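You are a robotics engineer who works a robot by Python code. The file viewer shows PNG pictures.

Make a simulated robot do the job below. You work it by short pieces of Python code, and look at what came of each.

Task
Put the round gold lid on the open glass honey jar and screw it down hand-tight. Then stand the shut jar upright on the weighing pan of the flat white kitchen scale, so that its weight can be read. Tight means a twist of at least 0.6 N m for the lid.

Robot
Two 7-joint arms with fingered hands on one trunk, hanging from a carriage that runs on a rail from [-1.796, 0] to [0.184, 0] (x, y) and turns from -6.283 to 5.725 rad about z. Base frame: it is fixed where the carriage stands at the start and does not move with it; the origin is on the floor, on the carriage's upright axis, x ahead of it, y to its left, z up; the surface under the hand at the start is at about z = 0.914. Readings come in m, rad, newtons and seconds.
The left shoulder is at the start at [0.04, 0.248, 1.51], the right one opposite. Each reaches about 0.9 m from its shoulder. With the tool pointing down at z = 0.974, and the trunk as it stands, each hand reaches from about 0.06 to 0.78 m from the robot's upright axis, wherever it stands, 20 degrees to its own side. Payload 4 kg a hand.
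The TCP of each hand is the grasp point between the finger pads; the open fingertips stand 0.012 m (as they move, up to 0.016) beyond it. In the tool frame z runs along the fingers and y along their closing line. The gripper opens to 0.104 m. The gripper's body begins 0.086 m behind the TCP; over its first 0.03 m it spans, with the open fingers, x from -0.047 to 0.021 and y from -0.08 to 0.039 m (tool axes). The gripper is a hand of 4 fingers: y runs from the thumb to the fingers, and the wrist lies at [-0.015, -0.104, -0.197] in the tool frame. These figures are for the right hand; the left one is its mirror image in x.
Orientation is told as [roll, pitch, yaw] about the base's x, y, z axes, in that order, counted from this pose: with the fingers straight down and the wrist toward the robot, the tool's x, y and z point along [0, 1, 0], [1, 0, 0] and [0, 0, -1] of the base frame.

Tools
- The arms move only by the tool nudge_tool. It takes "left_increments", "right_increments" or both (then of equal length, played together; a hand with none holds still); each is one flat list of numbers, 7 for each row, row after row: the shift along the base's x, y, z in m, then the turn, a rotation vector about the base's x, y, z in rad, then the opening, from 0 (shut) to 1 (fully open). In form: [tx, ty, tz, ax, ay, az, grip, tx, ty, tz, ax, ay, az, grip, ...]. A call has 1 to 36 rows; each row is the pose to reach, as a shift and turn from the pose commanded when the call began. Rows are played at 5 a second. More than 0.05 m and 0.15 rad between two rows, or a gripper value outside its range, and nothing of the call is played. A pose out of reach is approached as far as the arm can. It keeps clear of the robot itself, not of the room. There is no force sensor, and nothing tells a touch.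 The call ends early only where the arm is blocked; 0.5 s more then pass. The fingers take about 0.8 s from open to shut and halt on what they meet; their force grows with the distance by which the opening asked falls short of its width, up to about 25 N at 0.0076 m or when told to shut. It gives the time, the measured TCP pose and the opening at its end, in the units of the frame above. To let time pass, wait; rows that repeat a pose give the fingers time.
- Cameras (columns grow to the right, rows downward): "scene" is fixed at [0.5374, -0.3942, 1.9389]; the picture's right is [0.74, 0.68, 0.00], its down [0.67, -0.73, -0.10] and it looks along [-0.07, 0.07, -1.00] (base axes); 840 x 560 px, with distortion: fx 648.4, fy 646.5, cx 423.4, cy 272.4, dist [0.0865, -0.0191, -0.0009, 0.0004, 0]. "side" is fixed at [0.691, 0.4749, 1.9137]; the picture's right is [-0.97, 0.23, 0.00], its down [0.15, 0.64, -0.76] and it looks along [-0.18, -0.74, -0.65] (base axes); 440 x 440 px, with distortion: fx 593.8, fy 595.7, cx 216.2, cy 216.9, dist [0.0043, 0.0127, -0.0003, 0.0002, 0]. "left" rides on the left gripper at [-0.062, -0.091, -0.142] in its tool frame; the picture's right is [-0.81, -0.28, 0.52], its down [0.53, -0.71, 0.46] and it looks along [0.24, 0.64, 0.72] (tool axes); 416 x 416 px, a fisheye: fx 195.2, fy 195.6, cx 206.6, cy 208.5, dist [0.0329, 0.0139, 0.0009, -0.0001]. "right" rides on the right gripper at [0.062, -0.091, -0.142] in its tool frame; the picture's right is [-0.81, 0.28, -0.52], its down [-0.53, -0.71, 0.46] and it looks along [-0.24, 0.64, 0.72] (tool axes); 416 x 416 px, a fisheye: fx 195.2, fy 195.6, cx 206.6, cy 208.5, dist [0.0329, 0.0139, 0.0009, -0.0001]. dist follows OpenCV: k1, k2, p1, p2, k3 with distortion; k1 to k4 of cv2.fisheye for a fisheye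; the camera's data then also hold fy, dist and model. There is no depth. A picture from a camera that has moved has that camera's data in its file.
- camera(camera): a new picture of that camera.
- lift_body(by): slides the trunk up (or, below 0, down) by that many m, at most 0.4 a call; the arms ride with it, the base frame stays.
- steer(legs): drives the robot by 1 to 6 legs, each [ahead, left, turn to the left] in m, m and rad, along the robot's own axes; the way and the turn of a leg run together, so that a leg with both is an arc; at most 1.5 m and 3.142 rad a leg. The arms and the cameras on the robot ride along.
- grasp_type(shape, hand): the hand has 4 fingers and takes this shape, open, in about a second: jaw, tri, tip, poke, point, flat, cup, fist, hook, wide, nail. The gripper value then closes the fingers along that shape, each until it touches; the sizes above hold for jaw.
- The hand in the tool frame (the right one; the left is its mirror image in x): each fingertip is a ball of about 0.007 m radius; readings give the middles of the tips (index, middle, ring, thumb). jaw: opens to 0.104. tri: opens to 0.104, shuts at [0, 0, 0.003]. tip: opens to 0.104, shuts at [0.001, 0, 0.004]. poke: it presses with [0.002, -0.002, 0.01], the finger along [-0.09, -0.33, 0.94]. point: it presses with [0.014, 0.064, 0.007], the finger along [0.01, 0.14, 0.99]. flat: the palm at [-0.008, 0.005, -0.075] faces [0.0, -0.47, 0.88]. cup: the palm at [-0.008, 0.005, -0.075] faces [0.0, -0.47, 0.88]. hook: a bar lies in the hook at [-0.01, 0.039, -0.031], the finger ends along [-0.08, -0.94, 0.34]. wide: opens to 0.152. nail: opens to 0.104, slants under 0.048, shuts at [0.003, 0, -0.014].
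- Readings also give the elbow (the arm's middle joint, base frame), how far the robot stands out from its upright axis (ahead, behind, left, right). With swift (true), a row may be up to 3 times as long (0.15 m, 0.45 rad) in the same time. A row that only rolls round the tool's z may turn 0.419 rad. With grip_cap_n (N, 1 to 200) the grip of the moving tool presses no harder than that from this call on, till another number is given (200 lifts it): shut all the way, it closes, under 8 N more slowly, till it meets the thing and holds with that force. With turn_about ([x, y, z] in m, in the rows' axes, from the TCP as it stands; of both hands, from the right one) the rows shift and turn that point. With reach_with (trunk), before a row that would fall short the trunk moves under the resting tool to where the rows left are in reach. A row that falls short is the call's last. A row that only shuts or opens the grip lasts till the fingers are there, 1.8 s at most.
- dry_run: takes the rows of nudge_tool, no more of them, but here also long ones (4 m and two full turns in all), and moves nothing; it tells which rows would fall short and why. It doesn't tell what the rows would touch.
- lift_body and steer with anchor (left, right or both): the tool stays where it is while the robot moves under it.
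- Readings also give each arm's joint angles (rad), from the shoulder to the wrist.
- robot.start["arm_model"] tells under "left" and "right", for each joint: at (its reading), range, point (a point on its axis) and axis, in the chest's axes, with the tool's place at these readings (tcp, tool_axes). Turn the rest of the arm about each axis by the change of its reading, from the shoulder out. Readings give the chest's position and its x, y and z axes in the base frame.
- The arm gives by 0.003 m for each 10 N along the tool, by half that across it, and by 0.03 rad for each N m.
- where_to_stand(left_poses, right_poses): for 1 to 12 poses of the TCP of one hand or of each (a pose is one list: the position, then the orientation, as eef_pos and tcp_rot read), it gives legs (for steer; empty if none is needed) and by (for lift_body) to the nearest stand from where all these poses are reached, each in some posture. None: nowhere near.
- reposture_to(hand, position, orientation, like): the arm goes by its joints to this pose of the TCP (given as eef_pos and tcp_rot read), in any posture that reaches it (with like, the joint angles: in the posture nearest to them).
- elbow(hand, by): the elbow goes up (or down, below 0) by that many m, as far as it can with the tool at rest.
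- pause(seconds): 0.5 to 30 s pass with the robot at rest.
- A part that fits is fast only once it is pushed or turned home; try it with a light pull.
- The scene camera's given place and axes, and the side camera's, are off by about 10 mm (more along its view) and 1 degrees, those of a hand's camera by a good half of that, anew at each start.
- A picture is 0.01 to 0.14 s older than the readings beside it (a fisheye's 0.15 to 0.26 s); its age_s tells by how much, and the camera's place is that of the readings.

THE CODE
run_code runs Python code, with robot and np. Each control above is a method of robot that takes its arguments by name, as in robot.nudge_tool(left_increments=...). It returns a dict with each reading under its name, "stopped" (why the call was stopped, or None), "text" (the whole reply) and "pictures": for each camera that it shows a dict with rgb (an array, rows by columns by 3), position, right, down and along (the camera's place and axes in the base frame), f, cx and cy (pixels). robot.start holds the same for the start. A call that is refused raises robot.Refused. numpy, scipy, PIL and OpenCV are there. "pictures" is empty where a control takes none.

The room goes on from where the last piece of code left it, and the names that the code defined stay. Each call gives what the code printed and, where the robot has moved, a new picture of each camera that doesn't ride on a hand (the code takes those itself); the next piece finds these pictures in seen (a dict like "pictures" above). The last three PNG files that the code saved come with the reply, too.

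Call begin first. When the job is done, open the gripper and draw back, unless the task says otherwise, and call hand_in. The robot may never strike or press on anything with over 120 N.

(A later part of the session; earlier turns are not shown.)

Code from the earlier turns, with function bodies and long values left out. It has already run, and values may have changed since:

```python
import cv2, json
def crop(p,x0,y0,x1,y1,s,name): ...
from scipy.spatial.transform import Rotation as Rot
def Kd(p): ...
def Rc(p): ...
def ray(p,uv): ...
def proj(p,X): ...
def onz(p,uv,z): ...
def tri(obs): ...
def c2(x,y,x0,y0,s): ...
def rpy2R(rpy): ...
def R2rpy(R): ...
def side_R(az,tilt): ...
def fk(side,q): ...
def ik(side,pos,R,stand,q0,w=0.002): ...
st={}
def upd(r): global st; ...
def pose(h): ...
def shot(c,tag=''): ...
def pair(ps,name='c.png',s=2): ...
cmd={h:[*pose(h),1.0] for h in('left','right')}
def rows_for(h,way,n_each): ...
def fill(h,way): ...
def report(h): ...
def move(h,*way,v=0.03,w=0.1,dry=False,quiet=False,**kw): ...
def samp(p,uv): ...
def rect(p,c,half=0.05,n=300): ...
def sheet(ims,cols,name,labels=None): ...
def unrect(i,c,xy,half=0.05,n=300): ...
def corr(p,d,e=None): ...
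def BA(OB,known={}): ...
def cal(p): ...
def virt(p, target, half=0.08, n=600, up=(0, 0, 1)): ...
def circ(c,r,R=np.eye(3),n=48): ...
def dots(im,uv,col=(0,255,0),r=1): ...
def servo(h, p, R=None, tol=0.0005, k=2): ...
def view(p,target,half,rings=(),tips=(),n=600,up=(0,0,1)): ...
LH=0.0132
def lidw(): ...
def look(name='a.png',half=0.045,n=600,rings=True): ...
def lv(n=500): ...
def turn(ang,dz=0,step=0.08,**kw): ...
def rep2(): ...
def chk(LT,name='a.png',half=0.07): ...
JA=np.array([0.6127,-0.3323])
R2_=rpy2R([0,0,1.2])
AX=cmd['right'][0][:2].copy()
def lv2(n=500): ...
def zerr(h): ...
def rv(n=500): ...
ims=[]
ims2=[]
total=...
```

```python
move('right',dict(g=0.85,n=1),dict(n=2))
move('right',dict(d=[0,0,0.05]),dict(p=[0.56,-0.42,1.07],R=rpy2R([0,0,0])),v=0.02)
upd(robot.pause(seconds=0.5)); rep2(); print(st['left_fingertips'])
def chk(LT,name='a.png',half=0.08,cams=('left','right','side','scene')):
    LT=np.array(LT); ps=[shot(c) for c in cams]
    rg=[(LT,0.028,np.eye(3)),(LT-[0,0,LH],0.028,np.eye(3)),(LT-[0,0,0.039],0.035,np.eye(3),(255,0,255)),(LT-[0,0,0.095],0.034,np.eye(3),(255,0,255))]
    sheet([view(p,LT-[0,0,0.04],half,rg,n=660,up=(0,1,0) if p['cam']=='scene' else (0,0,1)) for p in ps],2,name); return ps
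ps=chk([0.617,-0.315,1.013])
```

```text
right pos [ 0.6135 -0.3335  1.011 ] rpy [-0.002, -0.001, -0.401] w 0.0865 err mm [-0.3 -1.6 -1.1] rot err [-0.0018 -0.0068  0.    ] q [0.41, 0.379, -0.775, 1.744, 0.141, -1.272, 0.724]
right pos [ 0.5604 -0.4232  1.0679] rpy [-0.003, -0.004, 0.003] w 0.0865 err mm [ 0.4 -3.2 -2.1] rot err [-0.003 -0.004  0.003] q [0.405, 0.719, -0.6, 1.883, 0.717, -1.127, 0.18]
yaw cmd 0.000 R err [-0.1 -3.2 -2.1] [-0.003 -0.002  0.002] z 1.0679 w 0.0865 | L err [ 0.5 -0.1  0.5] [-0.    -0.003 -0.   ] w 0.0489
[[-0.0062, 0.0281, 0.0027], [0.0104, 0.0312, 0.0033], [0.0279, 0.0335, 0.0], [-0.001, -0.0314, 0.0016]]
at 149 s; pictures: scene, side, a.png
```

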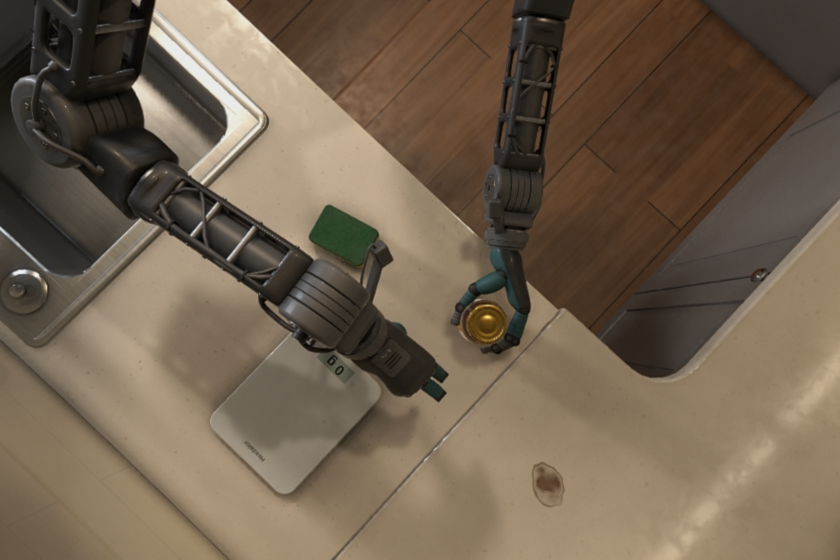

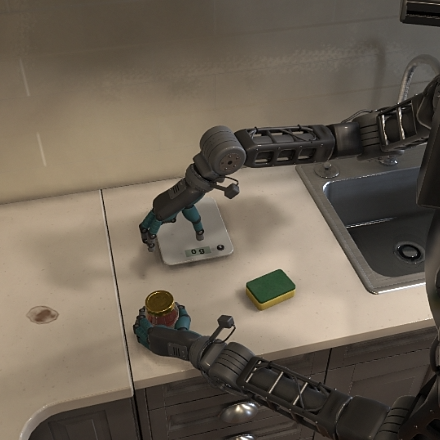

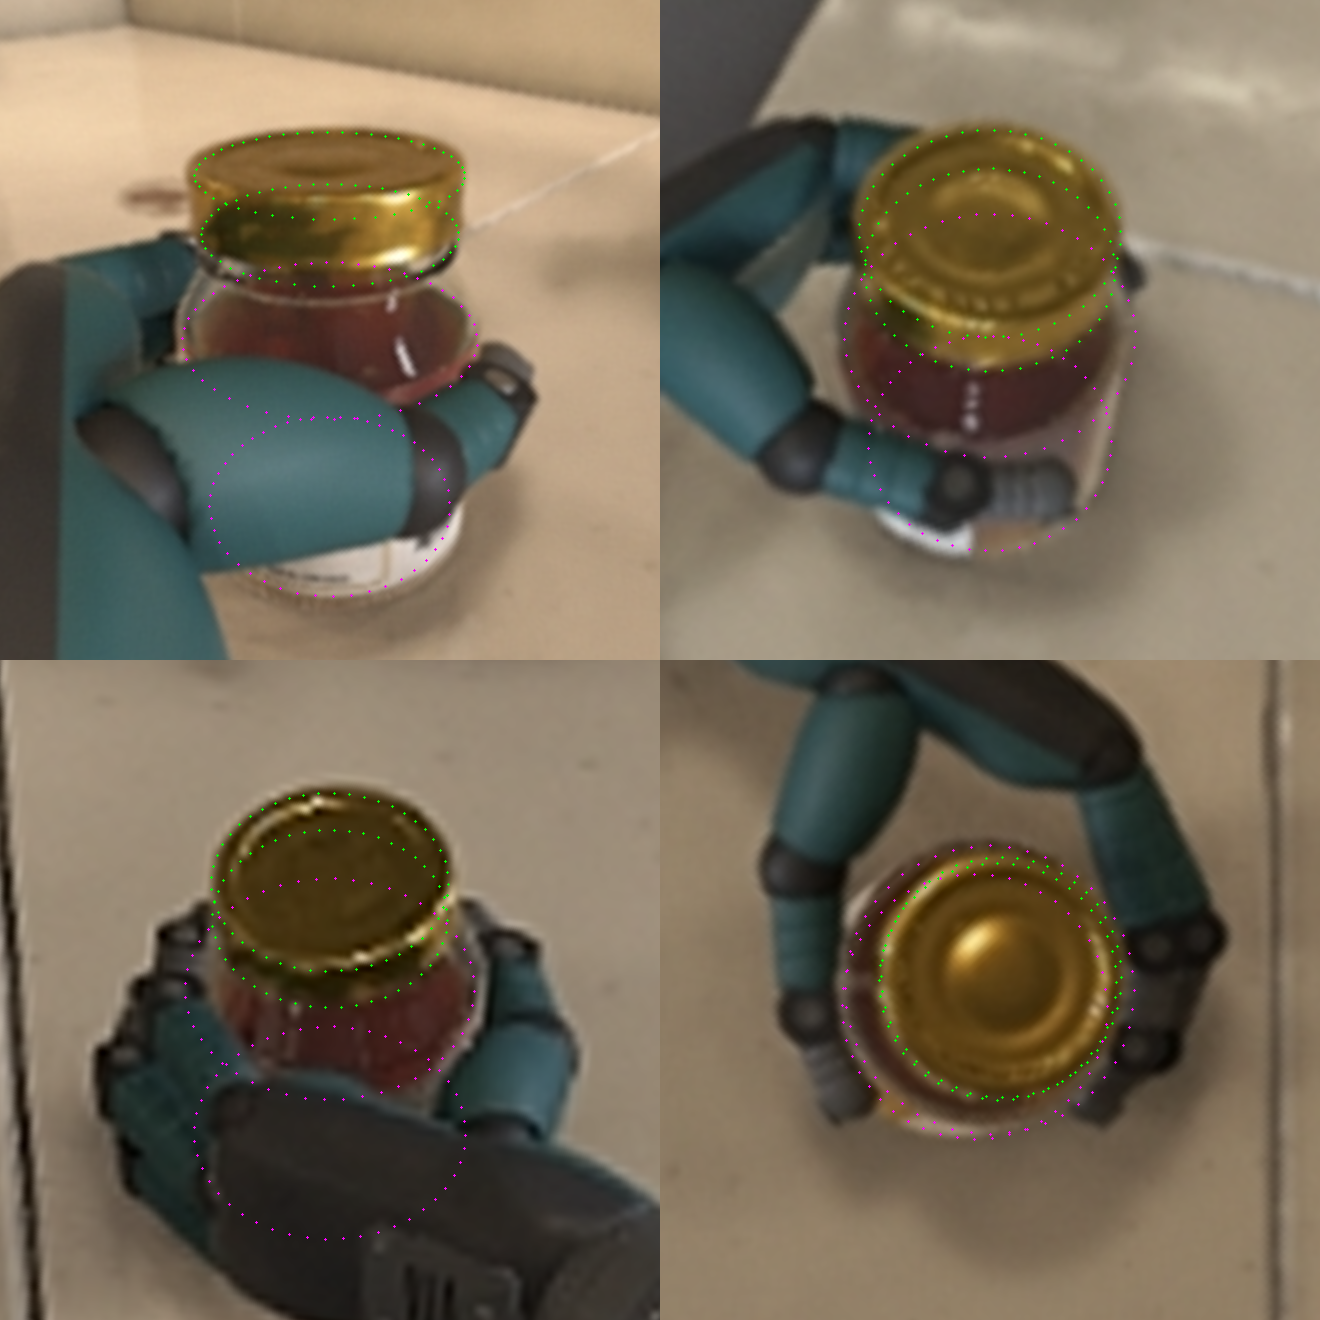

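```python
move('left',dict(g=0.0,n=3),grip_cap_n=5)
move('left',dict(g=0.5,n=1),dict(g=0.7,n=5),dict(g=0.95,n=5),grip_cap_n=5)
upd(robot.pause(seconds=1)); print(st['left_fingertips'])
ps=chk([0.615,-0.315,1.013])
```

```text
left pos [ 0.6121 -0.334   0.9633] rpy [-1.342, -0.001, 0.0] w 0.0517 err mm [0.4 0.3 0.3] rot err [ 0.0019 -0.001   0.    ] q [-0.021, -0.176, -0.386, 1.227, 0.063, 0.115, 1.194]
left pos [ 0.6121 -0.3341  0.9633] rpy [-1.342, 0.001, 0.002] w 0.0965 err mm [0.4 0.2 0.3] rot err [0.0019 0.001  0.002 ] q [-0.023, -0.178, -0.384, 1.229, 0.063, 0.112, 1.194]
[[-0.0058, 0.0569, 0.0039], [0.0113, 0.0559, 0.0043], [0.0282, 0.0565, -0.0003], [0.0, -0.0567, 0.0013]]
at 155 s; pictures: scene, side, a.png
```

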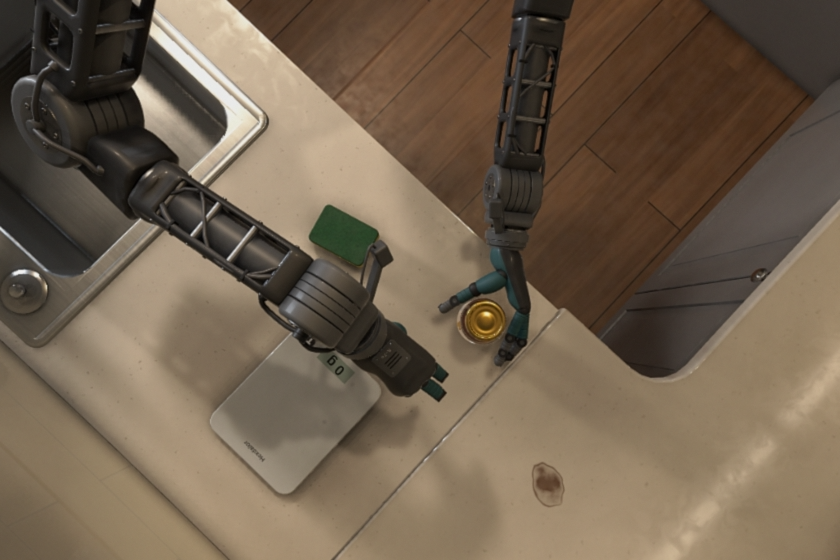

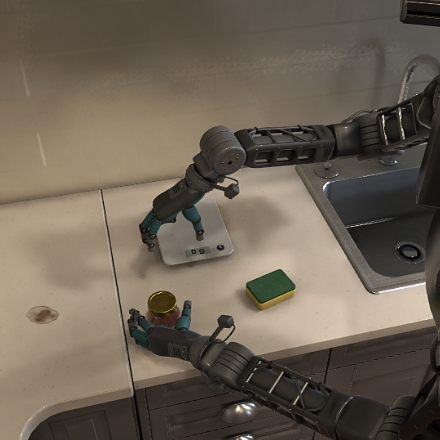

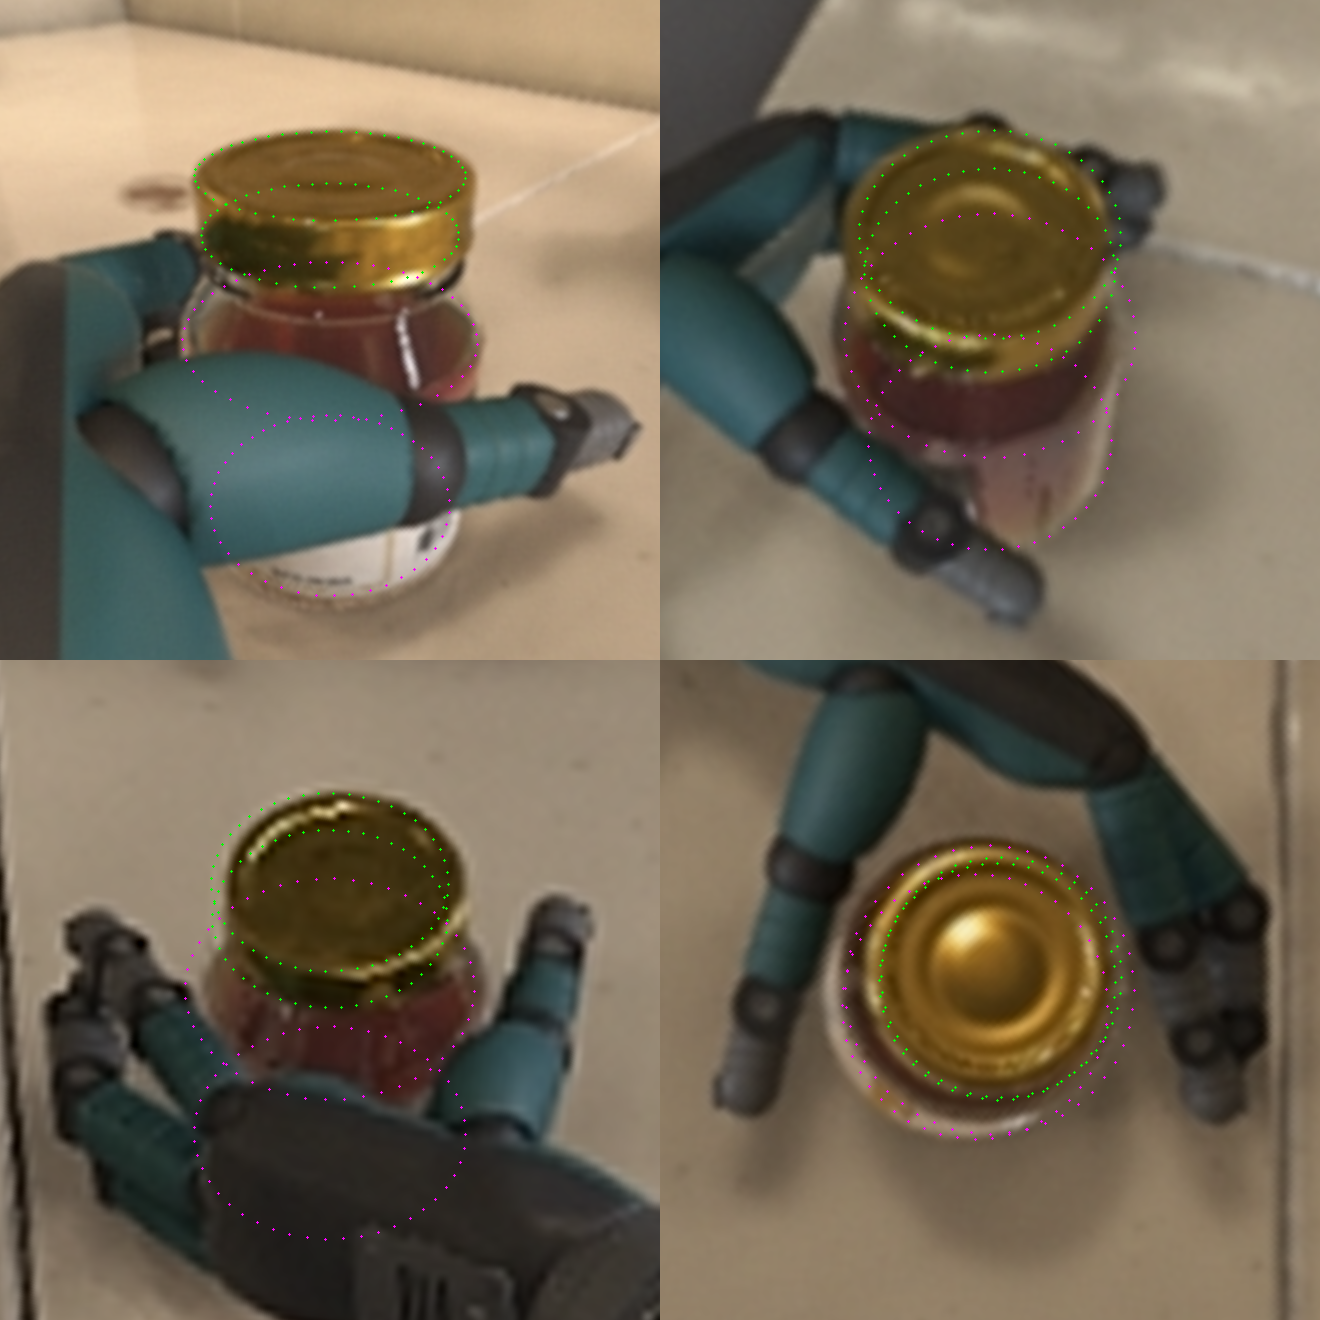

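```python
move('left',dict(d=[-0.003,0.0005,0],n=2),dict(g=0.72,n=5),grip_cap_n=5); print(st['left_fingertips'])
move('left',dict(g=0.0,n=1),dict(n=5),grip_cap_n=5); print(st['left_fingertips'])
move('left',dict(g=0.0,n=5),grip_cap_n=200); print(st['left_fingertips'])
upd(robot.pause(seconds=0.5)); rep2()
ps=chk([0.6117,-0.3125,1.013])
```

```text
left pos [ 0.6096 -0.3339  0.9631] rpy [-1.342, 0.001, 0.002] w 0.0782 err mm [ 0.9 -0.1  0.1] rot err [0.0019 0.001  0.002 ] q [-0.028, -0.166, -0.403, 1.237, 0.195, 0.113, 1.075]
[[-0.006, 0.0451, 0.0042], [0.0103, 0.0441, 0.0038], [0.0276, 0.0448, 0.0002], [-0.0002, -0.0442, 0.0046]]
left pos [ 0.6099 -0.3342  0.9631] rpy [-1.342, 0.001, 0.002] w 0.051 err mm [ 1.2 -0.4  0.1] rot err [0.0019 0.001  0.002 ] q [-0.026, -0.168, -0.403, 1.236, 0.195, 0.113, 1.075]
[[-0.0056, 0.0325, 0.0043], [0.0113, 0.0322, 0.004], [0.0272, 0.0375, -0.0006], [0.0002, -0.0327, 0.0031]]
left pos [ 0.6094 -0.3344  0.963 ] rpy [-1.344, -0.001, 0.0] w 0.0467 err mm [ 0.7 -0.6  0. ] rot err [-0.0001 -0.001  -0.    ] q [-0.024, -0.164, -0.405, 1.234, 0.195, 0.119, 1.077]
[[-0.0062, 0.0297, 0.0027], [0.0105, 0.0311, 0.004], [0.0278, 0.0366, -0.0001], [-0.0013, -0.0303, 0.0018]]
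yaw cmd 0.000 R err [ 1.2 -1.5 -2.4] [-0.001 -0.002  0.002] z 1.0676 w 0.0865 | L err [ 1.  -0.4  0. ] [-0.    -0.001 -0.   ] w 0.0467
at 164 s; pictures: scene, side, a.png
```

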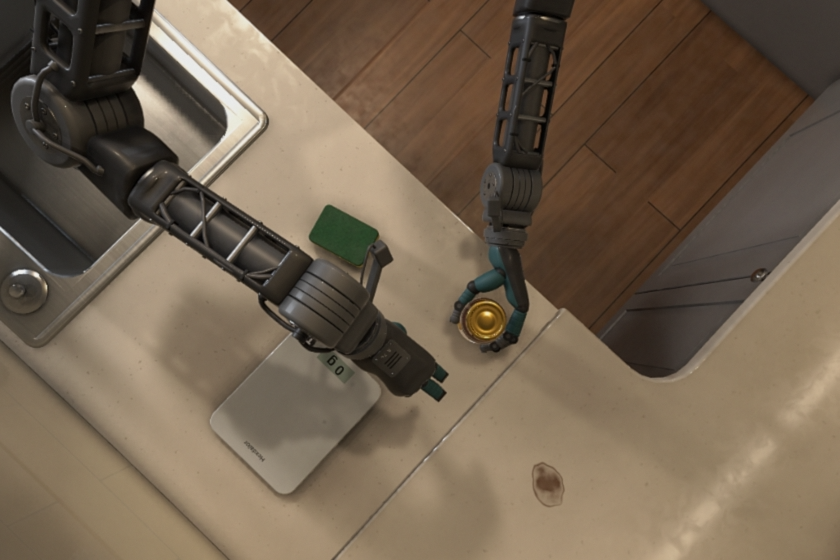

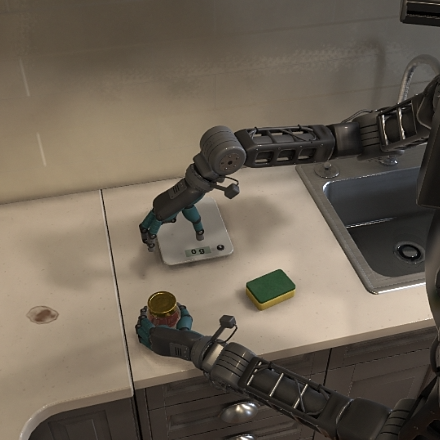

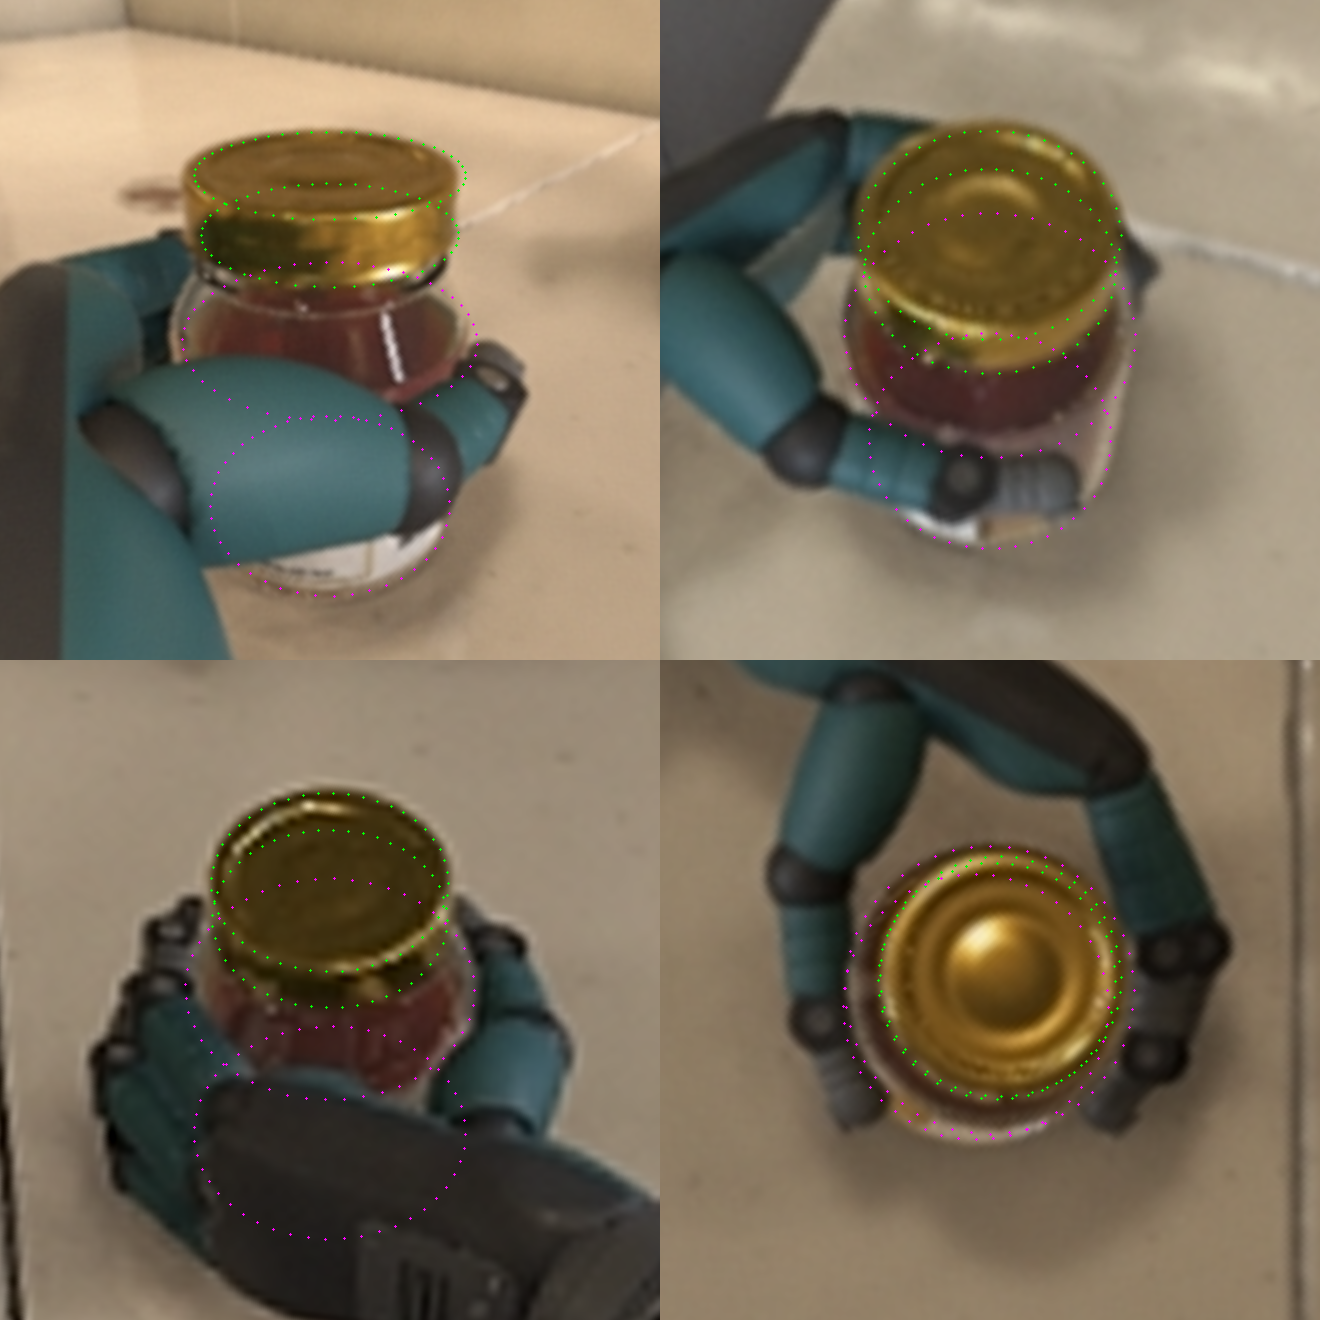

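```python
JA=np.array([0.6127,-0.3125])
R2_=rpy2R([0,0,1.45])
move('right',dict(p=[JA[0]+0.0005,JA[1]+0.0015,1.06],R=R2_,g=0.7),dict(d=[0,0,-0.035],n=3),w=0.13)
servo('right',[JA[0],JA[1],1.018],R2_,tol=0.0007)
upd(robot.pause(seconds=0.5)); rep2()
ps=chk([JA[0],JA[1],1.013],half=0.09,cams=('left','right','side'))
pair(ps[:2])
```

```text
right pos [ 0.6131 -0.3121  1.025 ] rpy [0.001, 0.001, 1.453] w 0.0724 err mm [-0.1 -1.1 -0. ] rot err [-0.0009  0.0011  0.003 ] q [0.806, 0.34, -0.887, 1.196, 1.415, -1.463, -1.391]
right pos [ 0.6139 -0.3129  1.0191] rpy [-0.002, -0.008, 1.445] w 0.0724 err mm [ 1.1 -0.3 -0.5] rot err [ 0.0087 -0.0031 -0.001 ] q [0.794, 0.342, -0.881, 1.189, 1.415, -1.449, -1.401]
yaw cmd 1.446 R err [ 1.1 -0.4 -0.5] [ 0.009 -0.003 -0.001] z 1.0191 w 0.0724 | L err [ 1.1 -0.6 -0.5] [-0.     0.001  0.002] w 0.0467
at 170 s; pictures: scene, side, a.png, c.png
```

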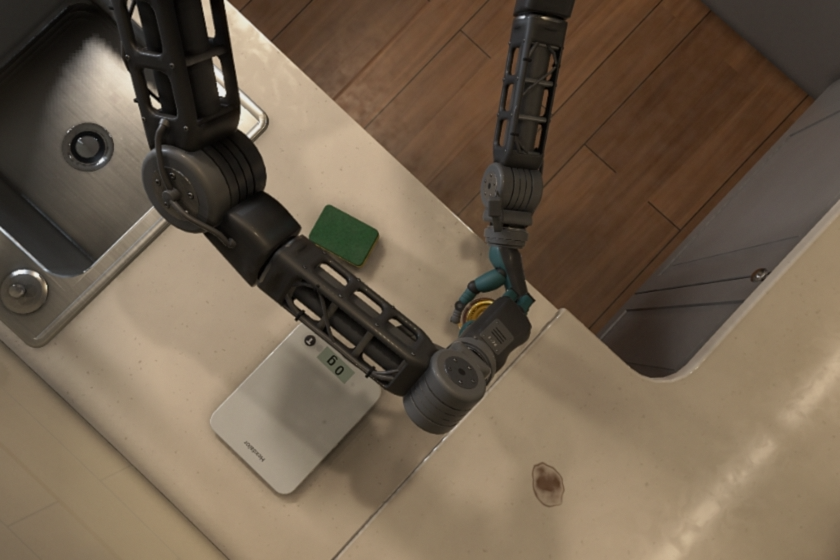

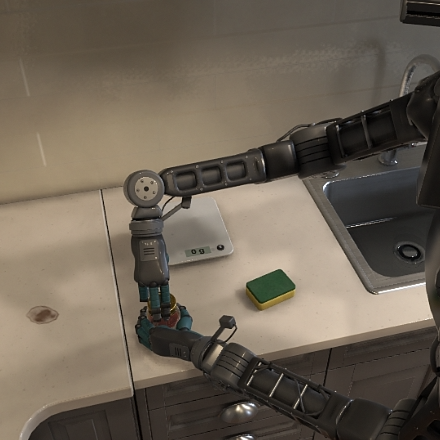

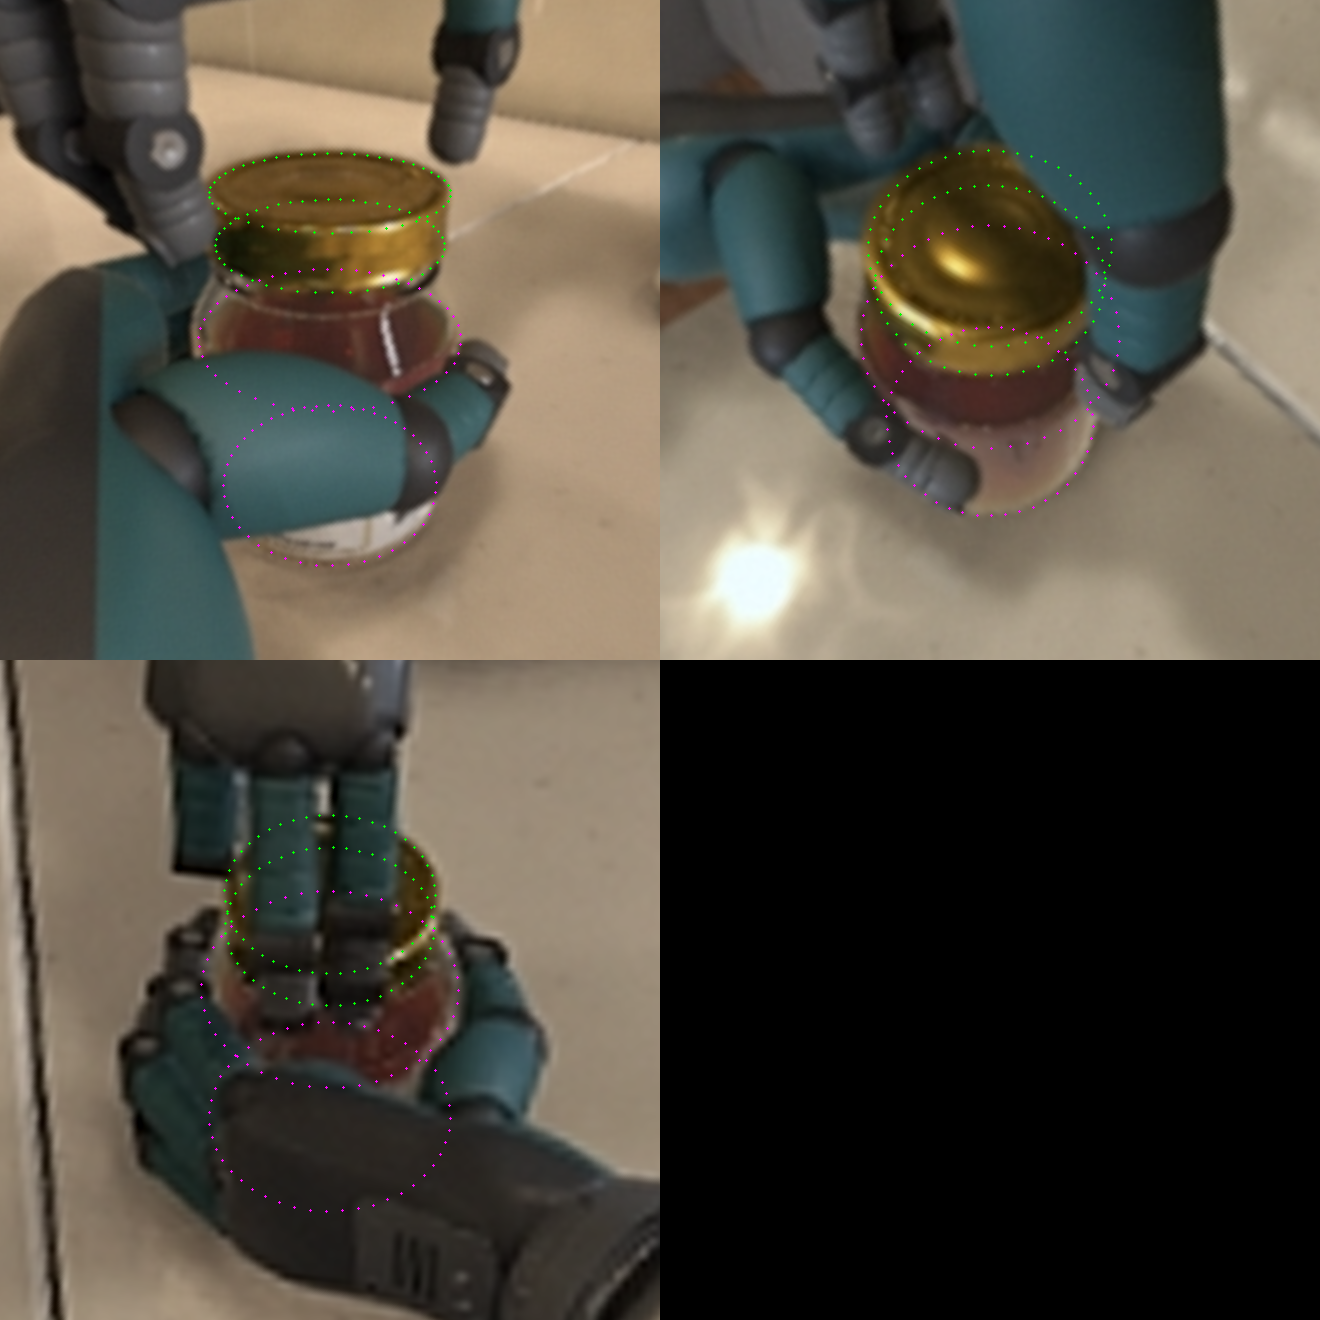

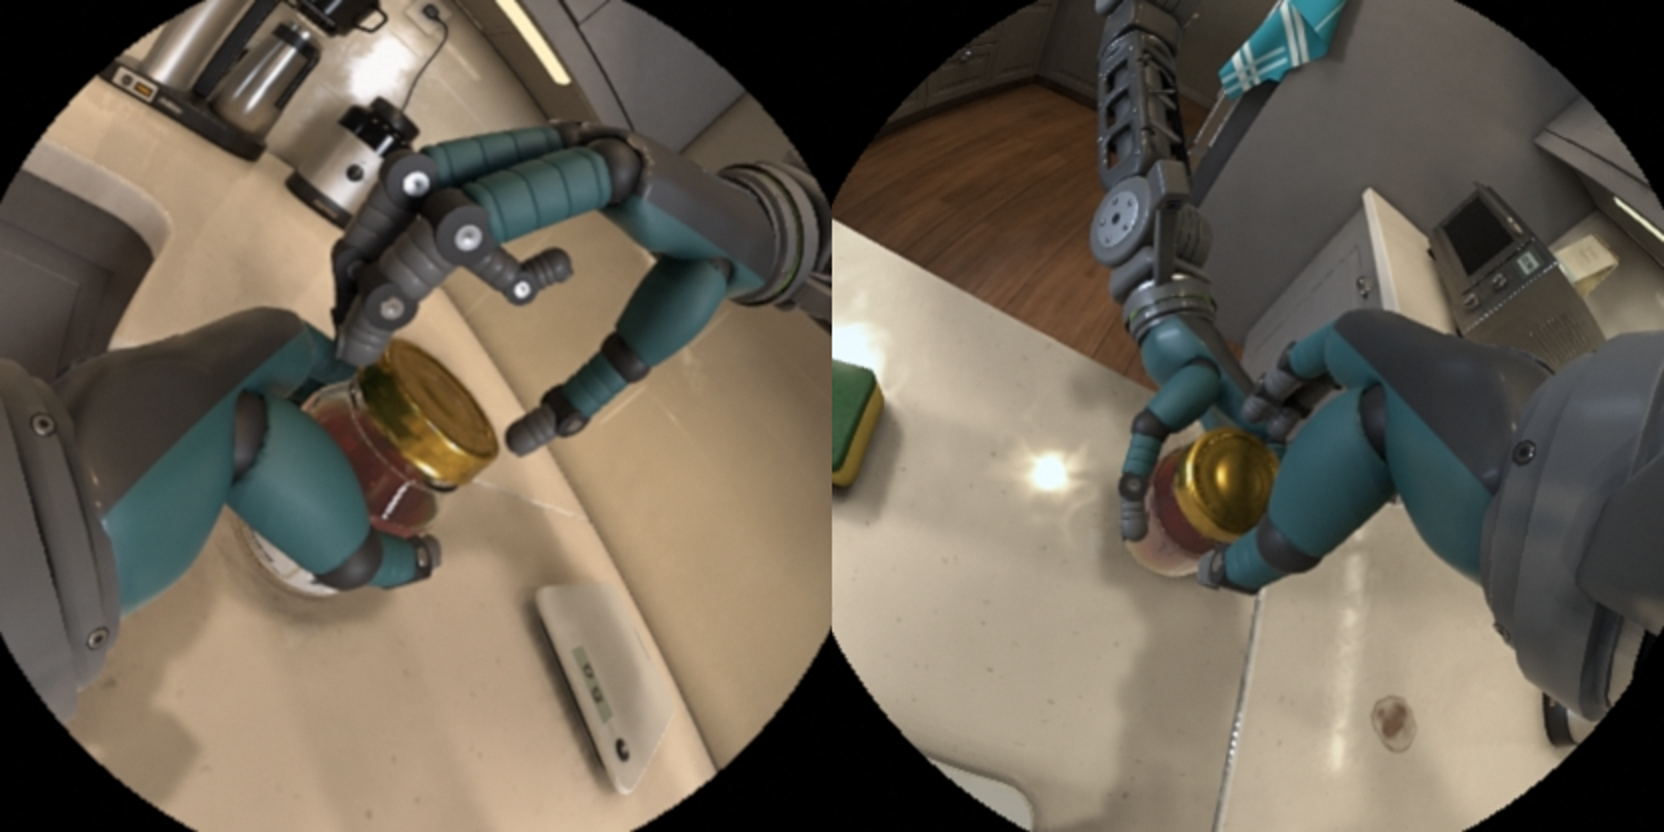

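```python
move('right',dict(d=[-0.0008,0.0003,-0.0095],g=0.66,n=4))
move('right',dict(g=0.6,n=2),dict(g=0,n=1),dict(n=3),grip_cap_n=200); upd(robot.pause(seconds=0.5)); print(st['right_fingertips']); rep2()
AX=cmd['right'][0][:2].copy(); print(AX)
ims=[lv2()]; ims2=[rv()]; zr0,zl0=zerr('right'),zerr('left'); w0=st['right_width']; hist=[]
for k in range(4):
    turn(-0.06,step=0.03); upd(robot.pause(seconds=0.5)); rep2(); print('   ',st['right_fingertips'],'\n   ',st['left_fingertips']); ims.append(lv2()); ims2.append(rv())
    T=((zerr('right')-zr0)-(zerr('left')-zl0))/2/0.03; hist.append(T); print('   T',round(T,2))
    if T>0.95 or st['right_width']<w0-0.005 or T<max(hist)-0.15: break
for i in ims+ims2: pass
sheet([cv2.resize(i,(400,400)) for i in ims+ims2],len(ims),'a.png',list(range(len(ims)))*2)
```

```text
right pos [ 0.6128 -0.3137  1.0084] rpy [-0.002, -0.008, 1.445] w 0.068 err mm [ 0.8 -1.4 -1.7] rot err [ 0.0087 -0.0031 -0.001 ] q [0.785, 0.335, -0.885, 1.173, 1.41, -1.436, -1.417]
right pos [ 0.6126 -0.3138  1.0087] rpy [0.002, 0.0, 1.444] w 0.0469 err mm [ 0.6 -1.5 -1.4] rot err [ 0.0012  0.0019 -0.002 ] q [0.789, 0.333, -0.887, 1.169, 1.408, -1.44, -1.414]
[[0.0083, 0.0344, 0.0047], [-0.0094, 0.0331, 0.0039], [-0.025, -0.005, -0.0648], [-0.0007, -0.0324, 0.0037]]
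yaw cmd 1.446 R err [ 0.6 -1.5 -1.4] [ 0.001  0.002 -0.002] z 1.0087 w 0.0469 | L err [ 1.  -0.7 -0.6] [-0.002 -0.001 -0.001] w 0.0468
[ 0.612  -0.3123]
yaw cmd 1.386 R err [-1.4 -1.2 -1.4] [0.006 0.002 0.006] z 1.0087 w 0.0464 | L err [ 1.2 -1.  -0.4] [-0.001 -0.001 -0.006] w 0.0473
    [[0.0083, 0.0344, 0.0047], [-0.009, 0.0343, 0.0041], [-0.0244, -0.0041, -0.0647], [-0.0019, -0.0324, 0.0029]] 
    [[-0.007, 0.0296, 0.0035], [0.0116, 0.0306, 0.0039], [0.0271, 0.0364, -0.0005], [0.0009, -0.0301, 0.0023]]
   T 0.22
yaw cmd 1.326 R err [-1.7 -1.  -1.4] [0.007 0.    0.016] z 1.0087 w 0.0462 | L err [ 0.5 -1.3 -1.5] [-0.002  0.001 -0.014] w 0.0473
    [[0.0094, 0.0332, 0.0045], [-0.009, 0.0343, 0.0041], [-0.0244, -0.0041, -0.0647], [-0.0019, -0.0319, 0.0025]] 
    [[-0.007, 0.0296, 0.0035], [0.0116, 0.0306, 0.0039], [0.0271, 0.0364, -0.0005], [0.0009, -0.0301, 0.0023]]
   T 0.52
yaw cmd 1.266 R err [-0.7 -0.1 -0.4] [ 0.006 -0.001  0.025] z 1.0097 w 0.0459 | L err [-0.5 -1.1 -1.2] [ 0.001  0.002 -0.019] w 0.0467
    [[0.009, 0.034, 0.0034], [-0.009, 0.0343, 0.0041], [-0.0244, -0.0041, -0.0647], [-0.0008, -0.0321, 0.0034]] 
    [[-0.0064, 0.0296, 0.0032], [0.0109, 0.0301, 0.003], [0.0271, 0.0364, -0.0005], [0.0003, -0.0285, 0.0023]]
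   T 0.75
yaw cmd 1.206 R err [ 0.7  1.3 -0. ] [ 0.007 -0.002  0.021] z 1.0101 w 0.0462 | L err [-2.4 -1.3 -0.7] [ 0.003  0.002 -0.021] w 0.0452
    [[0.0087, 0.0341, 0.004], [-0.009, 0.0343, 0.0041], [-0.0244, -0.0041, -0.0647], [0.0016, -0.032, 0.0027]] 
    [[-0.0075, 0.0293, 0.0031], [0.0111, 0.0272, 0.0031], [0.0265, 0.0344, -0.001], [-0.001, -0.0281, 0.0017]]
   T 0.72
at 179 s; pictures: scene, side, a.png
```

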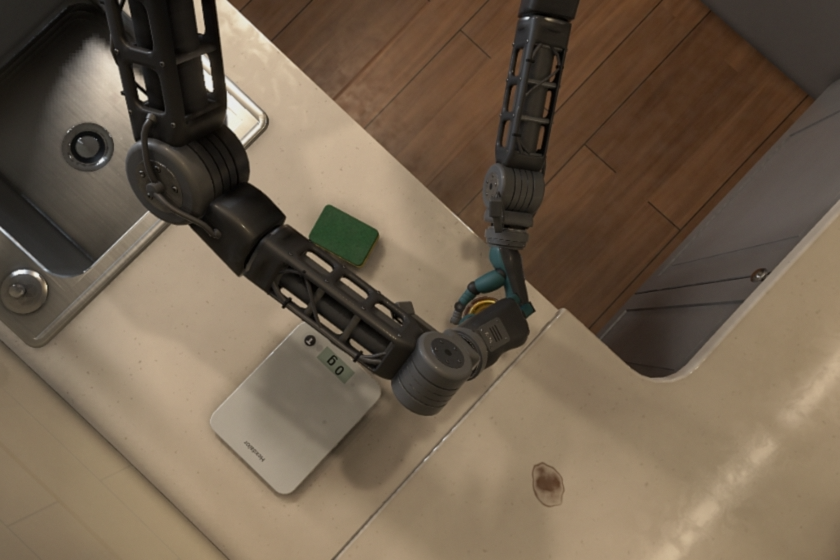

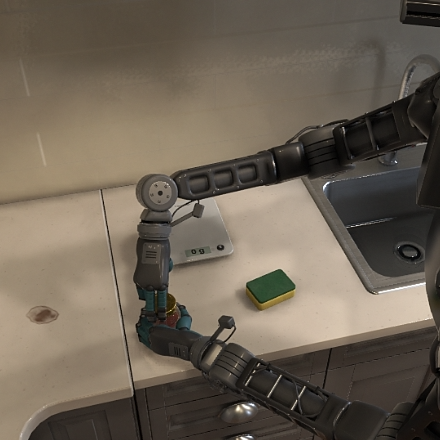

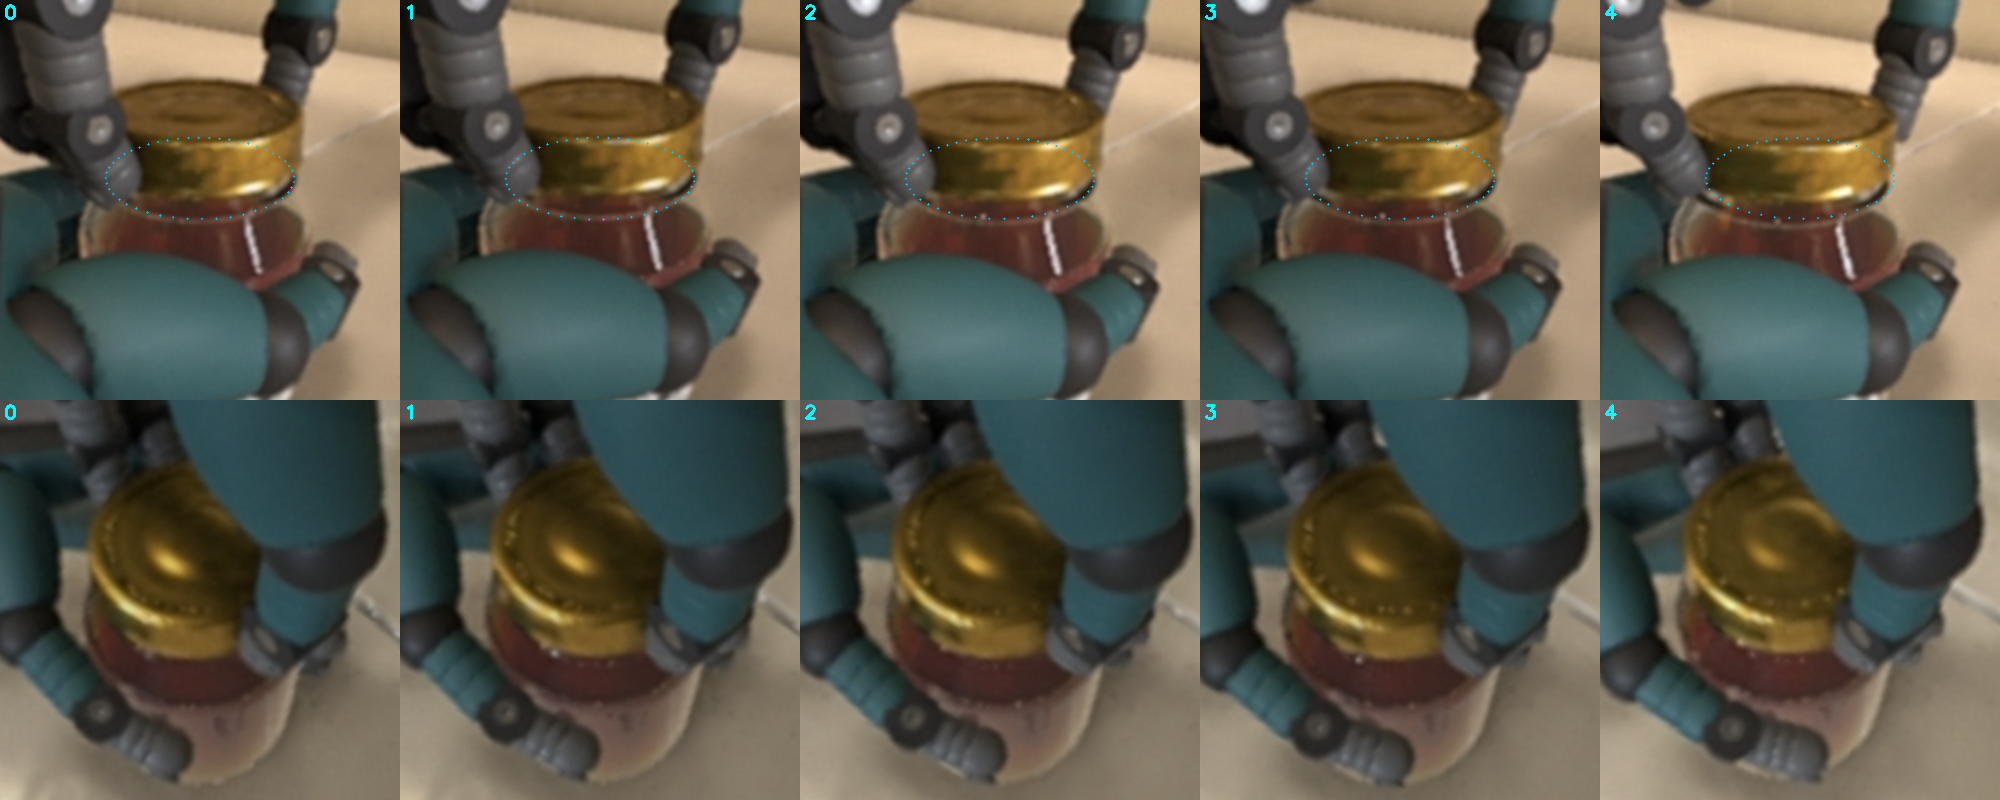

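```python
ims=[]; ims2=[]
for k in range(3):
    turn(-0.05,step=0.03); upd(robot.pause(seconds=0.5)); rep2(); print('   ',st['right_fingertips'],'\n   ',st['left_fingertips']); ims.append(lv2()); ims2.append(rv())
    T=((zerr('right')-zr0)-(zerr('left')-zl0))/2/0.03; hist.append(T); print('   T',round(T,2))
    e=np.linalg.norm((pose('left')[0]-cmd['left'][0])[:2])
    if T>0.95 or st['right_width']<w0-0.004 or T<max(hist)-0.15 or e>0.005: break
sheet(ims+ims2,len(ims),'a.png',list(range(len(ims)))*2)
```

```text
yaw cmd 1.156 R err [-0.6  1.4  0.6] [ 0.01  -0.005  0.023] z 1.0107 w 0.0462 | L err [-2.5 -1.7 -0.7] [ 0.005  0.001 -0.022] w 0.0452
    [[0.0096, 0.034, 0.0036], [-0.009, 0.0343, 0.0041], [-0.0244, -0.0041, -0.0647], [0.0, -0.032, 0.003]] 
    [[-0.0066, 0.0287, 0.0033], [0.0111, 0.0272, 0.0031], [0.0265, 0.0344, -0.001], [-0.0008, -0.0269, 0.0018]]
   T 0.77
yaw cmd 1.106 R err [ 0.3  2.8 -0.2] [ 0.009 -0.002  0.026] z 1.0099 w 0.0462 | L err [ 0.9 -3.5  0.3] [ 0.004  0.002 -0.021] w 0.0445
    [[0.0096, 0.034, 0.0036], [-0.009, 0.0343, 0.0041], [-0.0244, -0.0041, -0.0647], [-0.0004, -0.0316, 0.0027]] 
    [[-0.0077, 0.028, 0.0025], [0.0104, 0.0251, 0.0015], [0.0272, 0.0336, -0.0006], [-0.0006, -0.0258, 0.0021]]
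   T 0.8
yaw cmd 1.056 R err [ 0.3  3.  -0.1] [0.01  0.    0.033] z 1.0100 w 0.0455 | L err [ 1.  -3.7  0.3] [ 0.003  0.004 -0.027] w 0.0441
    [[0.0096, 0.034, 0.0036], [-0.009, 0.0343, 0.0041], [-0.0244, -0.0041, -0.0647], [-0.0019, -0.032, 0.0026]] 
    [[-0.0077, 0.028, 0.0025], [0.0104, 0.0251, 0.0015], [0.0272, 0.0314, -0.0008], [-0.0006, -0.0258, 0.0021]]
   T 1.02
at 183 s; pictures: scene, side, a.png
```

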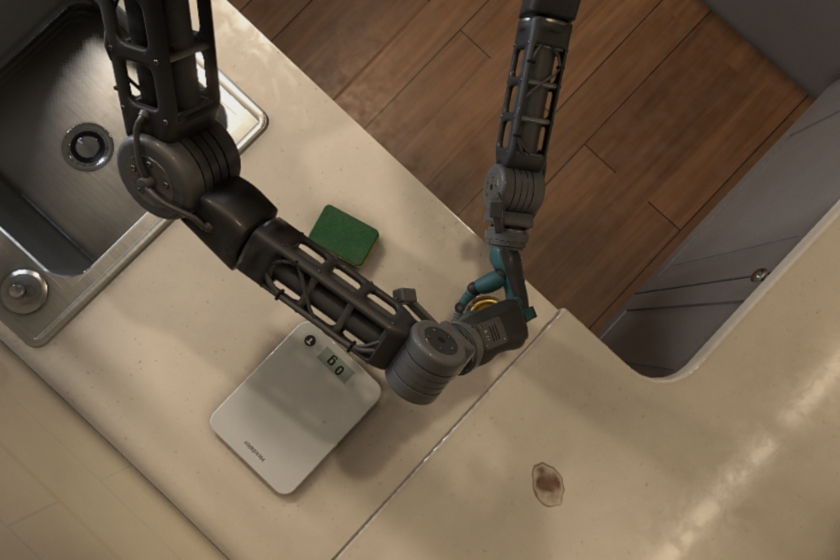

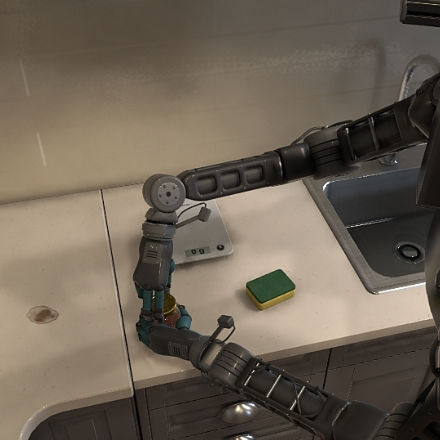

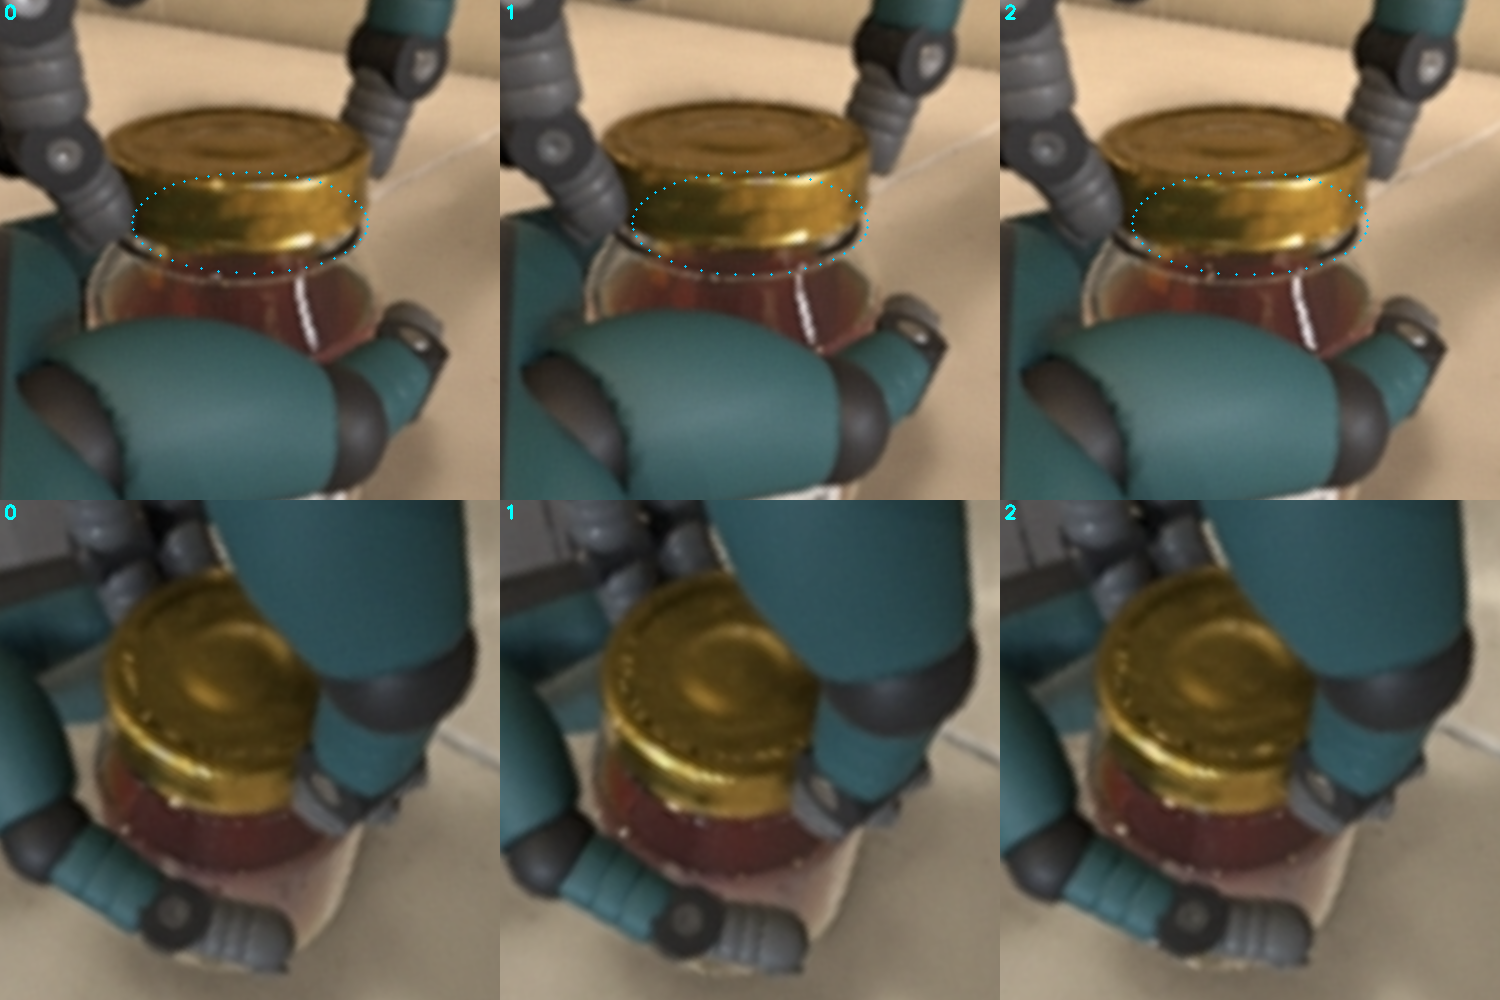

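```python
turn(+0.10,step=0.035); rep2()
move('right',dict(g=0.64,n=1),dict(n=2))
move('right',dict(d=[0,0,0.05],g=0.7),v=0.015)
move('right',dict(p=[0.56,-0.42,1.07],R=rpy2R([0,0,0.3]),g=0.8),v=0.02)
move('left',dict(g=0.0,n=3),grip_cap_n=5)
move('left',dict(g=0.45,n=1),dict(g=0.7,n=5),dict(g=1.0,n=5),grip_cap_n=5)
upd(robot.pause(seconds=1)); print(st['left_fingertips']); rep2()
ps=chk([0.612,-0.305,1.013])
```

```text
yaw cmd 1.156 R err [ 0.5  2.2 -1. ] [ 0.009 -0.005  0.02 ] z 1.0091 w 0.0457 | L err [ 0.5 -3.8  0.3] [ 0.004 -0.001 -0.019] w 0.0437
right pos [ 0.6131 -0.3132  1.0111] rpy [-0.002, -0.003, 1.157] w 0.0688 err mm [ 1.1 -0.9  1. ] rot err [ 0.0029 -0.0034  0.001 ] q [0.712, 0.414, -0.864, 1.33, 1.342, -1.276, -1.119]
right pos [ 0.6129 -0.3136  1.0597] rpy [-0.002, -0.001, 1.157] w 0.0753 err mm [ 0.9 -1.3 -0.4] rot err [ 0.001  -0.0026  0.001 ] q [0.754, 0.44, -0.841, 1.426, 1.356, -1.346, -1.03]
right pos [ 0.5603 -0.4202  1.071 ] rpy [0.002, -0.001, 0.303] w 0.0846 err mm [ 0.3 -0.2  1. ] rot err [ 0.0022 -0.0004  0.003 ] q [0.49, 0.77, -0.656, 1.803, 1.014, -1.077, -0.188]
left pos [ 0.6102 -0.3337  0.961 ] rpy [-1.342, -0.002, 0.001] w 0.0463 err mm [ 1.5  0.1 -2. ] rot err [ 0.0019 -0.002   0.001 ] q [-0.026, -0.162, -0.405, 1.237, 0.195, 0.117, 1.077]
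left pos [ 0.6102 -0.334   0.9608] rpy [-1.342, 0.0, 0.001] w 0.0957 err mm [ 1.5 -0.2 -2.2] rot err [0.0019 0.     0.001 ] q [-0.026, -0.164, -0.403, 1.237, 0.195, 0.113, 1.077]
[[-0.0059, 0.0586, 0.0028], [0.0112, 0.0591, 0.0043], [0.0268, 0.0601, 0.0004], [-0.0004, -0.0599, 0.0014]]
yaw cmd 0.300 R err [ 0.7 -0.2  0.8] [-0.001 -0.001  0.004] z 1.0708 w 0.0846 | L err [ 1.5 -0.2 -2.2] [0.002 0.    0.001] w 0.0957
at 201 s; pictures: scene, side, a.png
```

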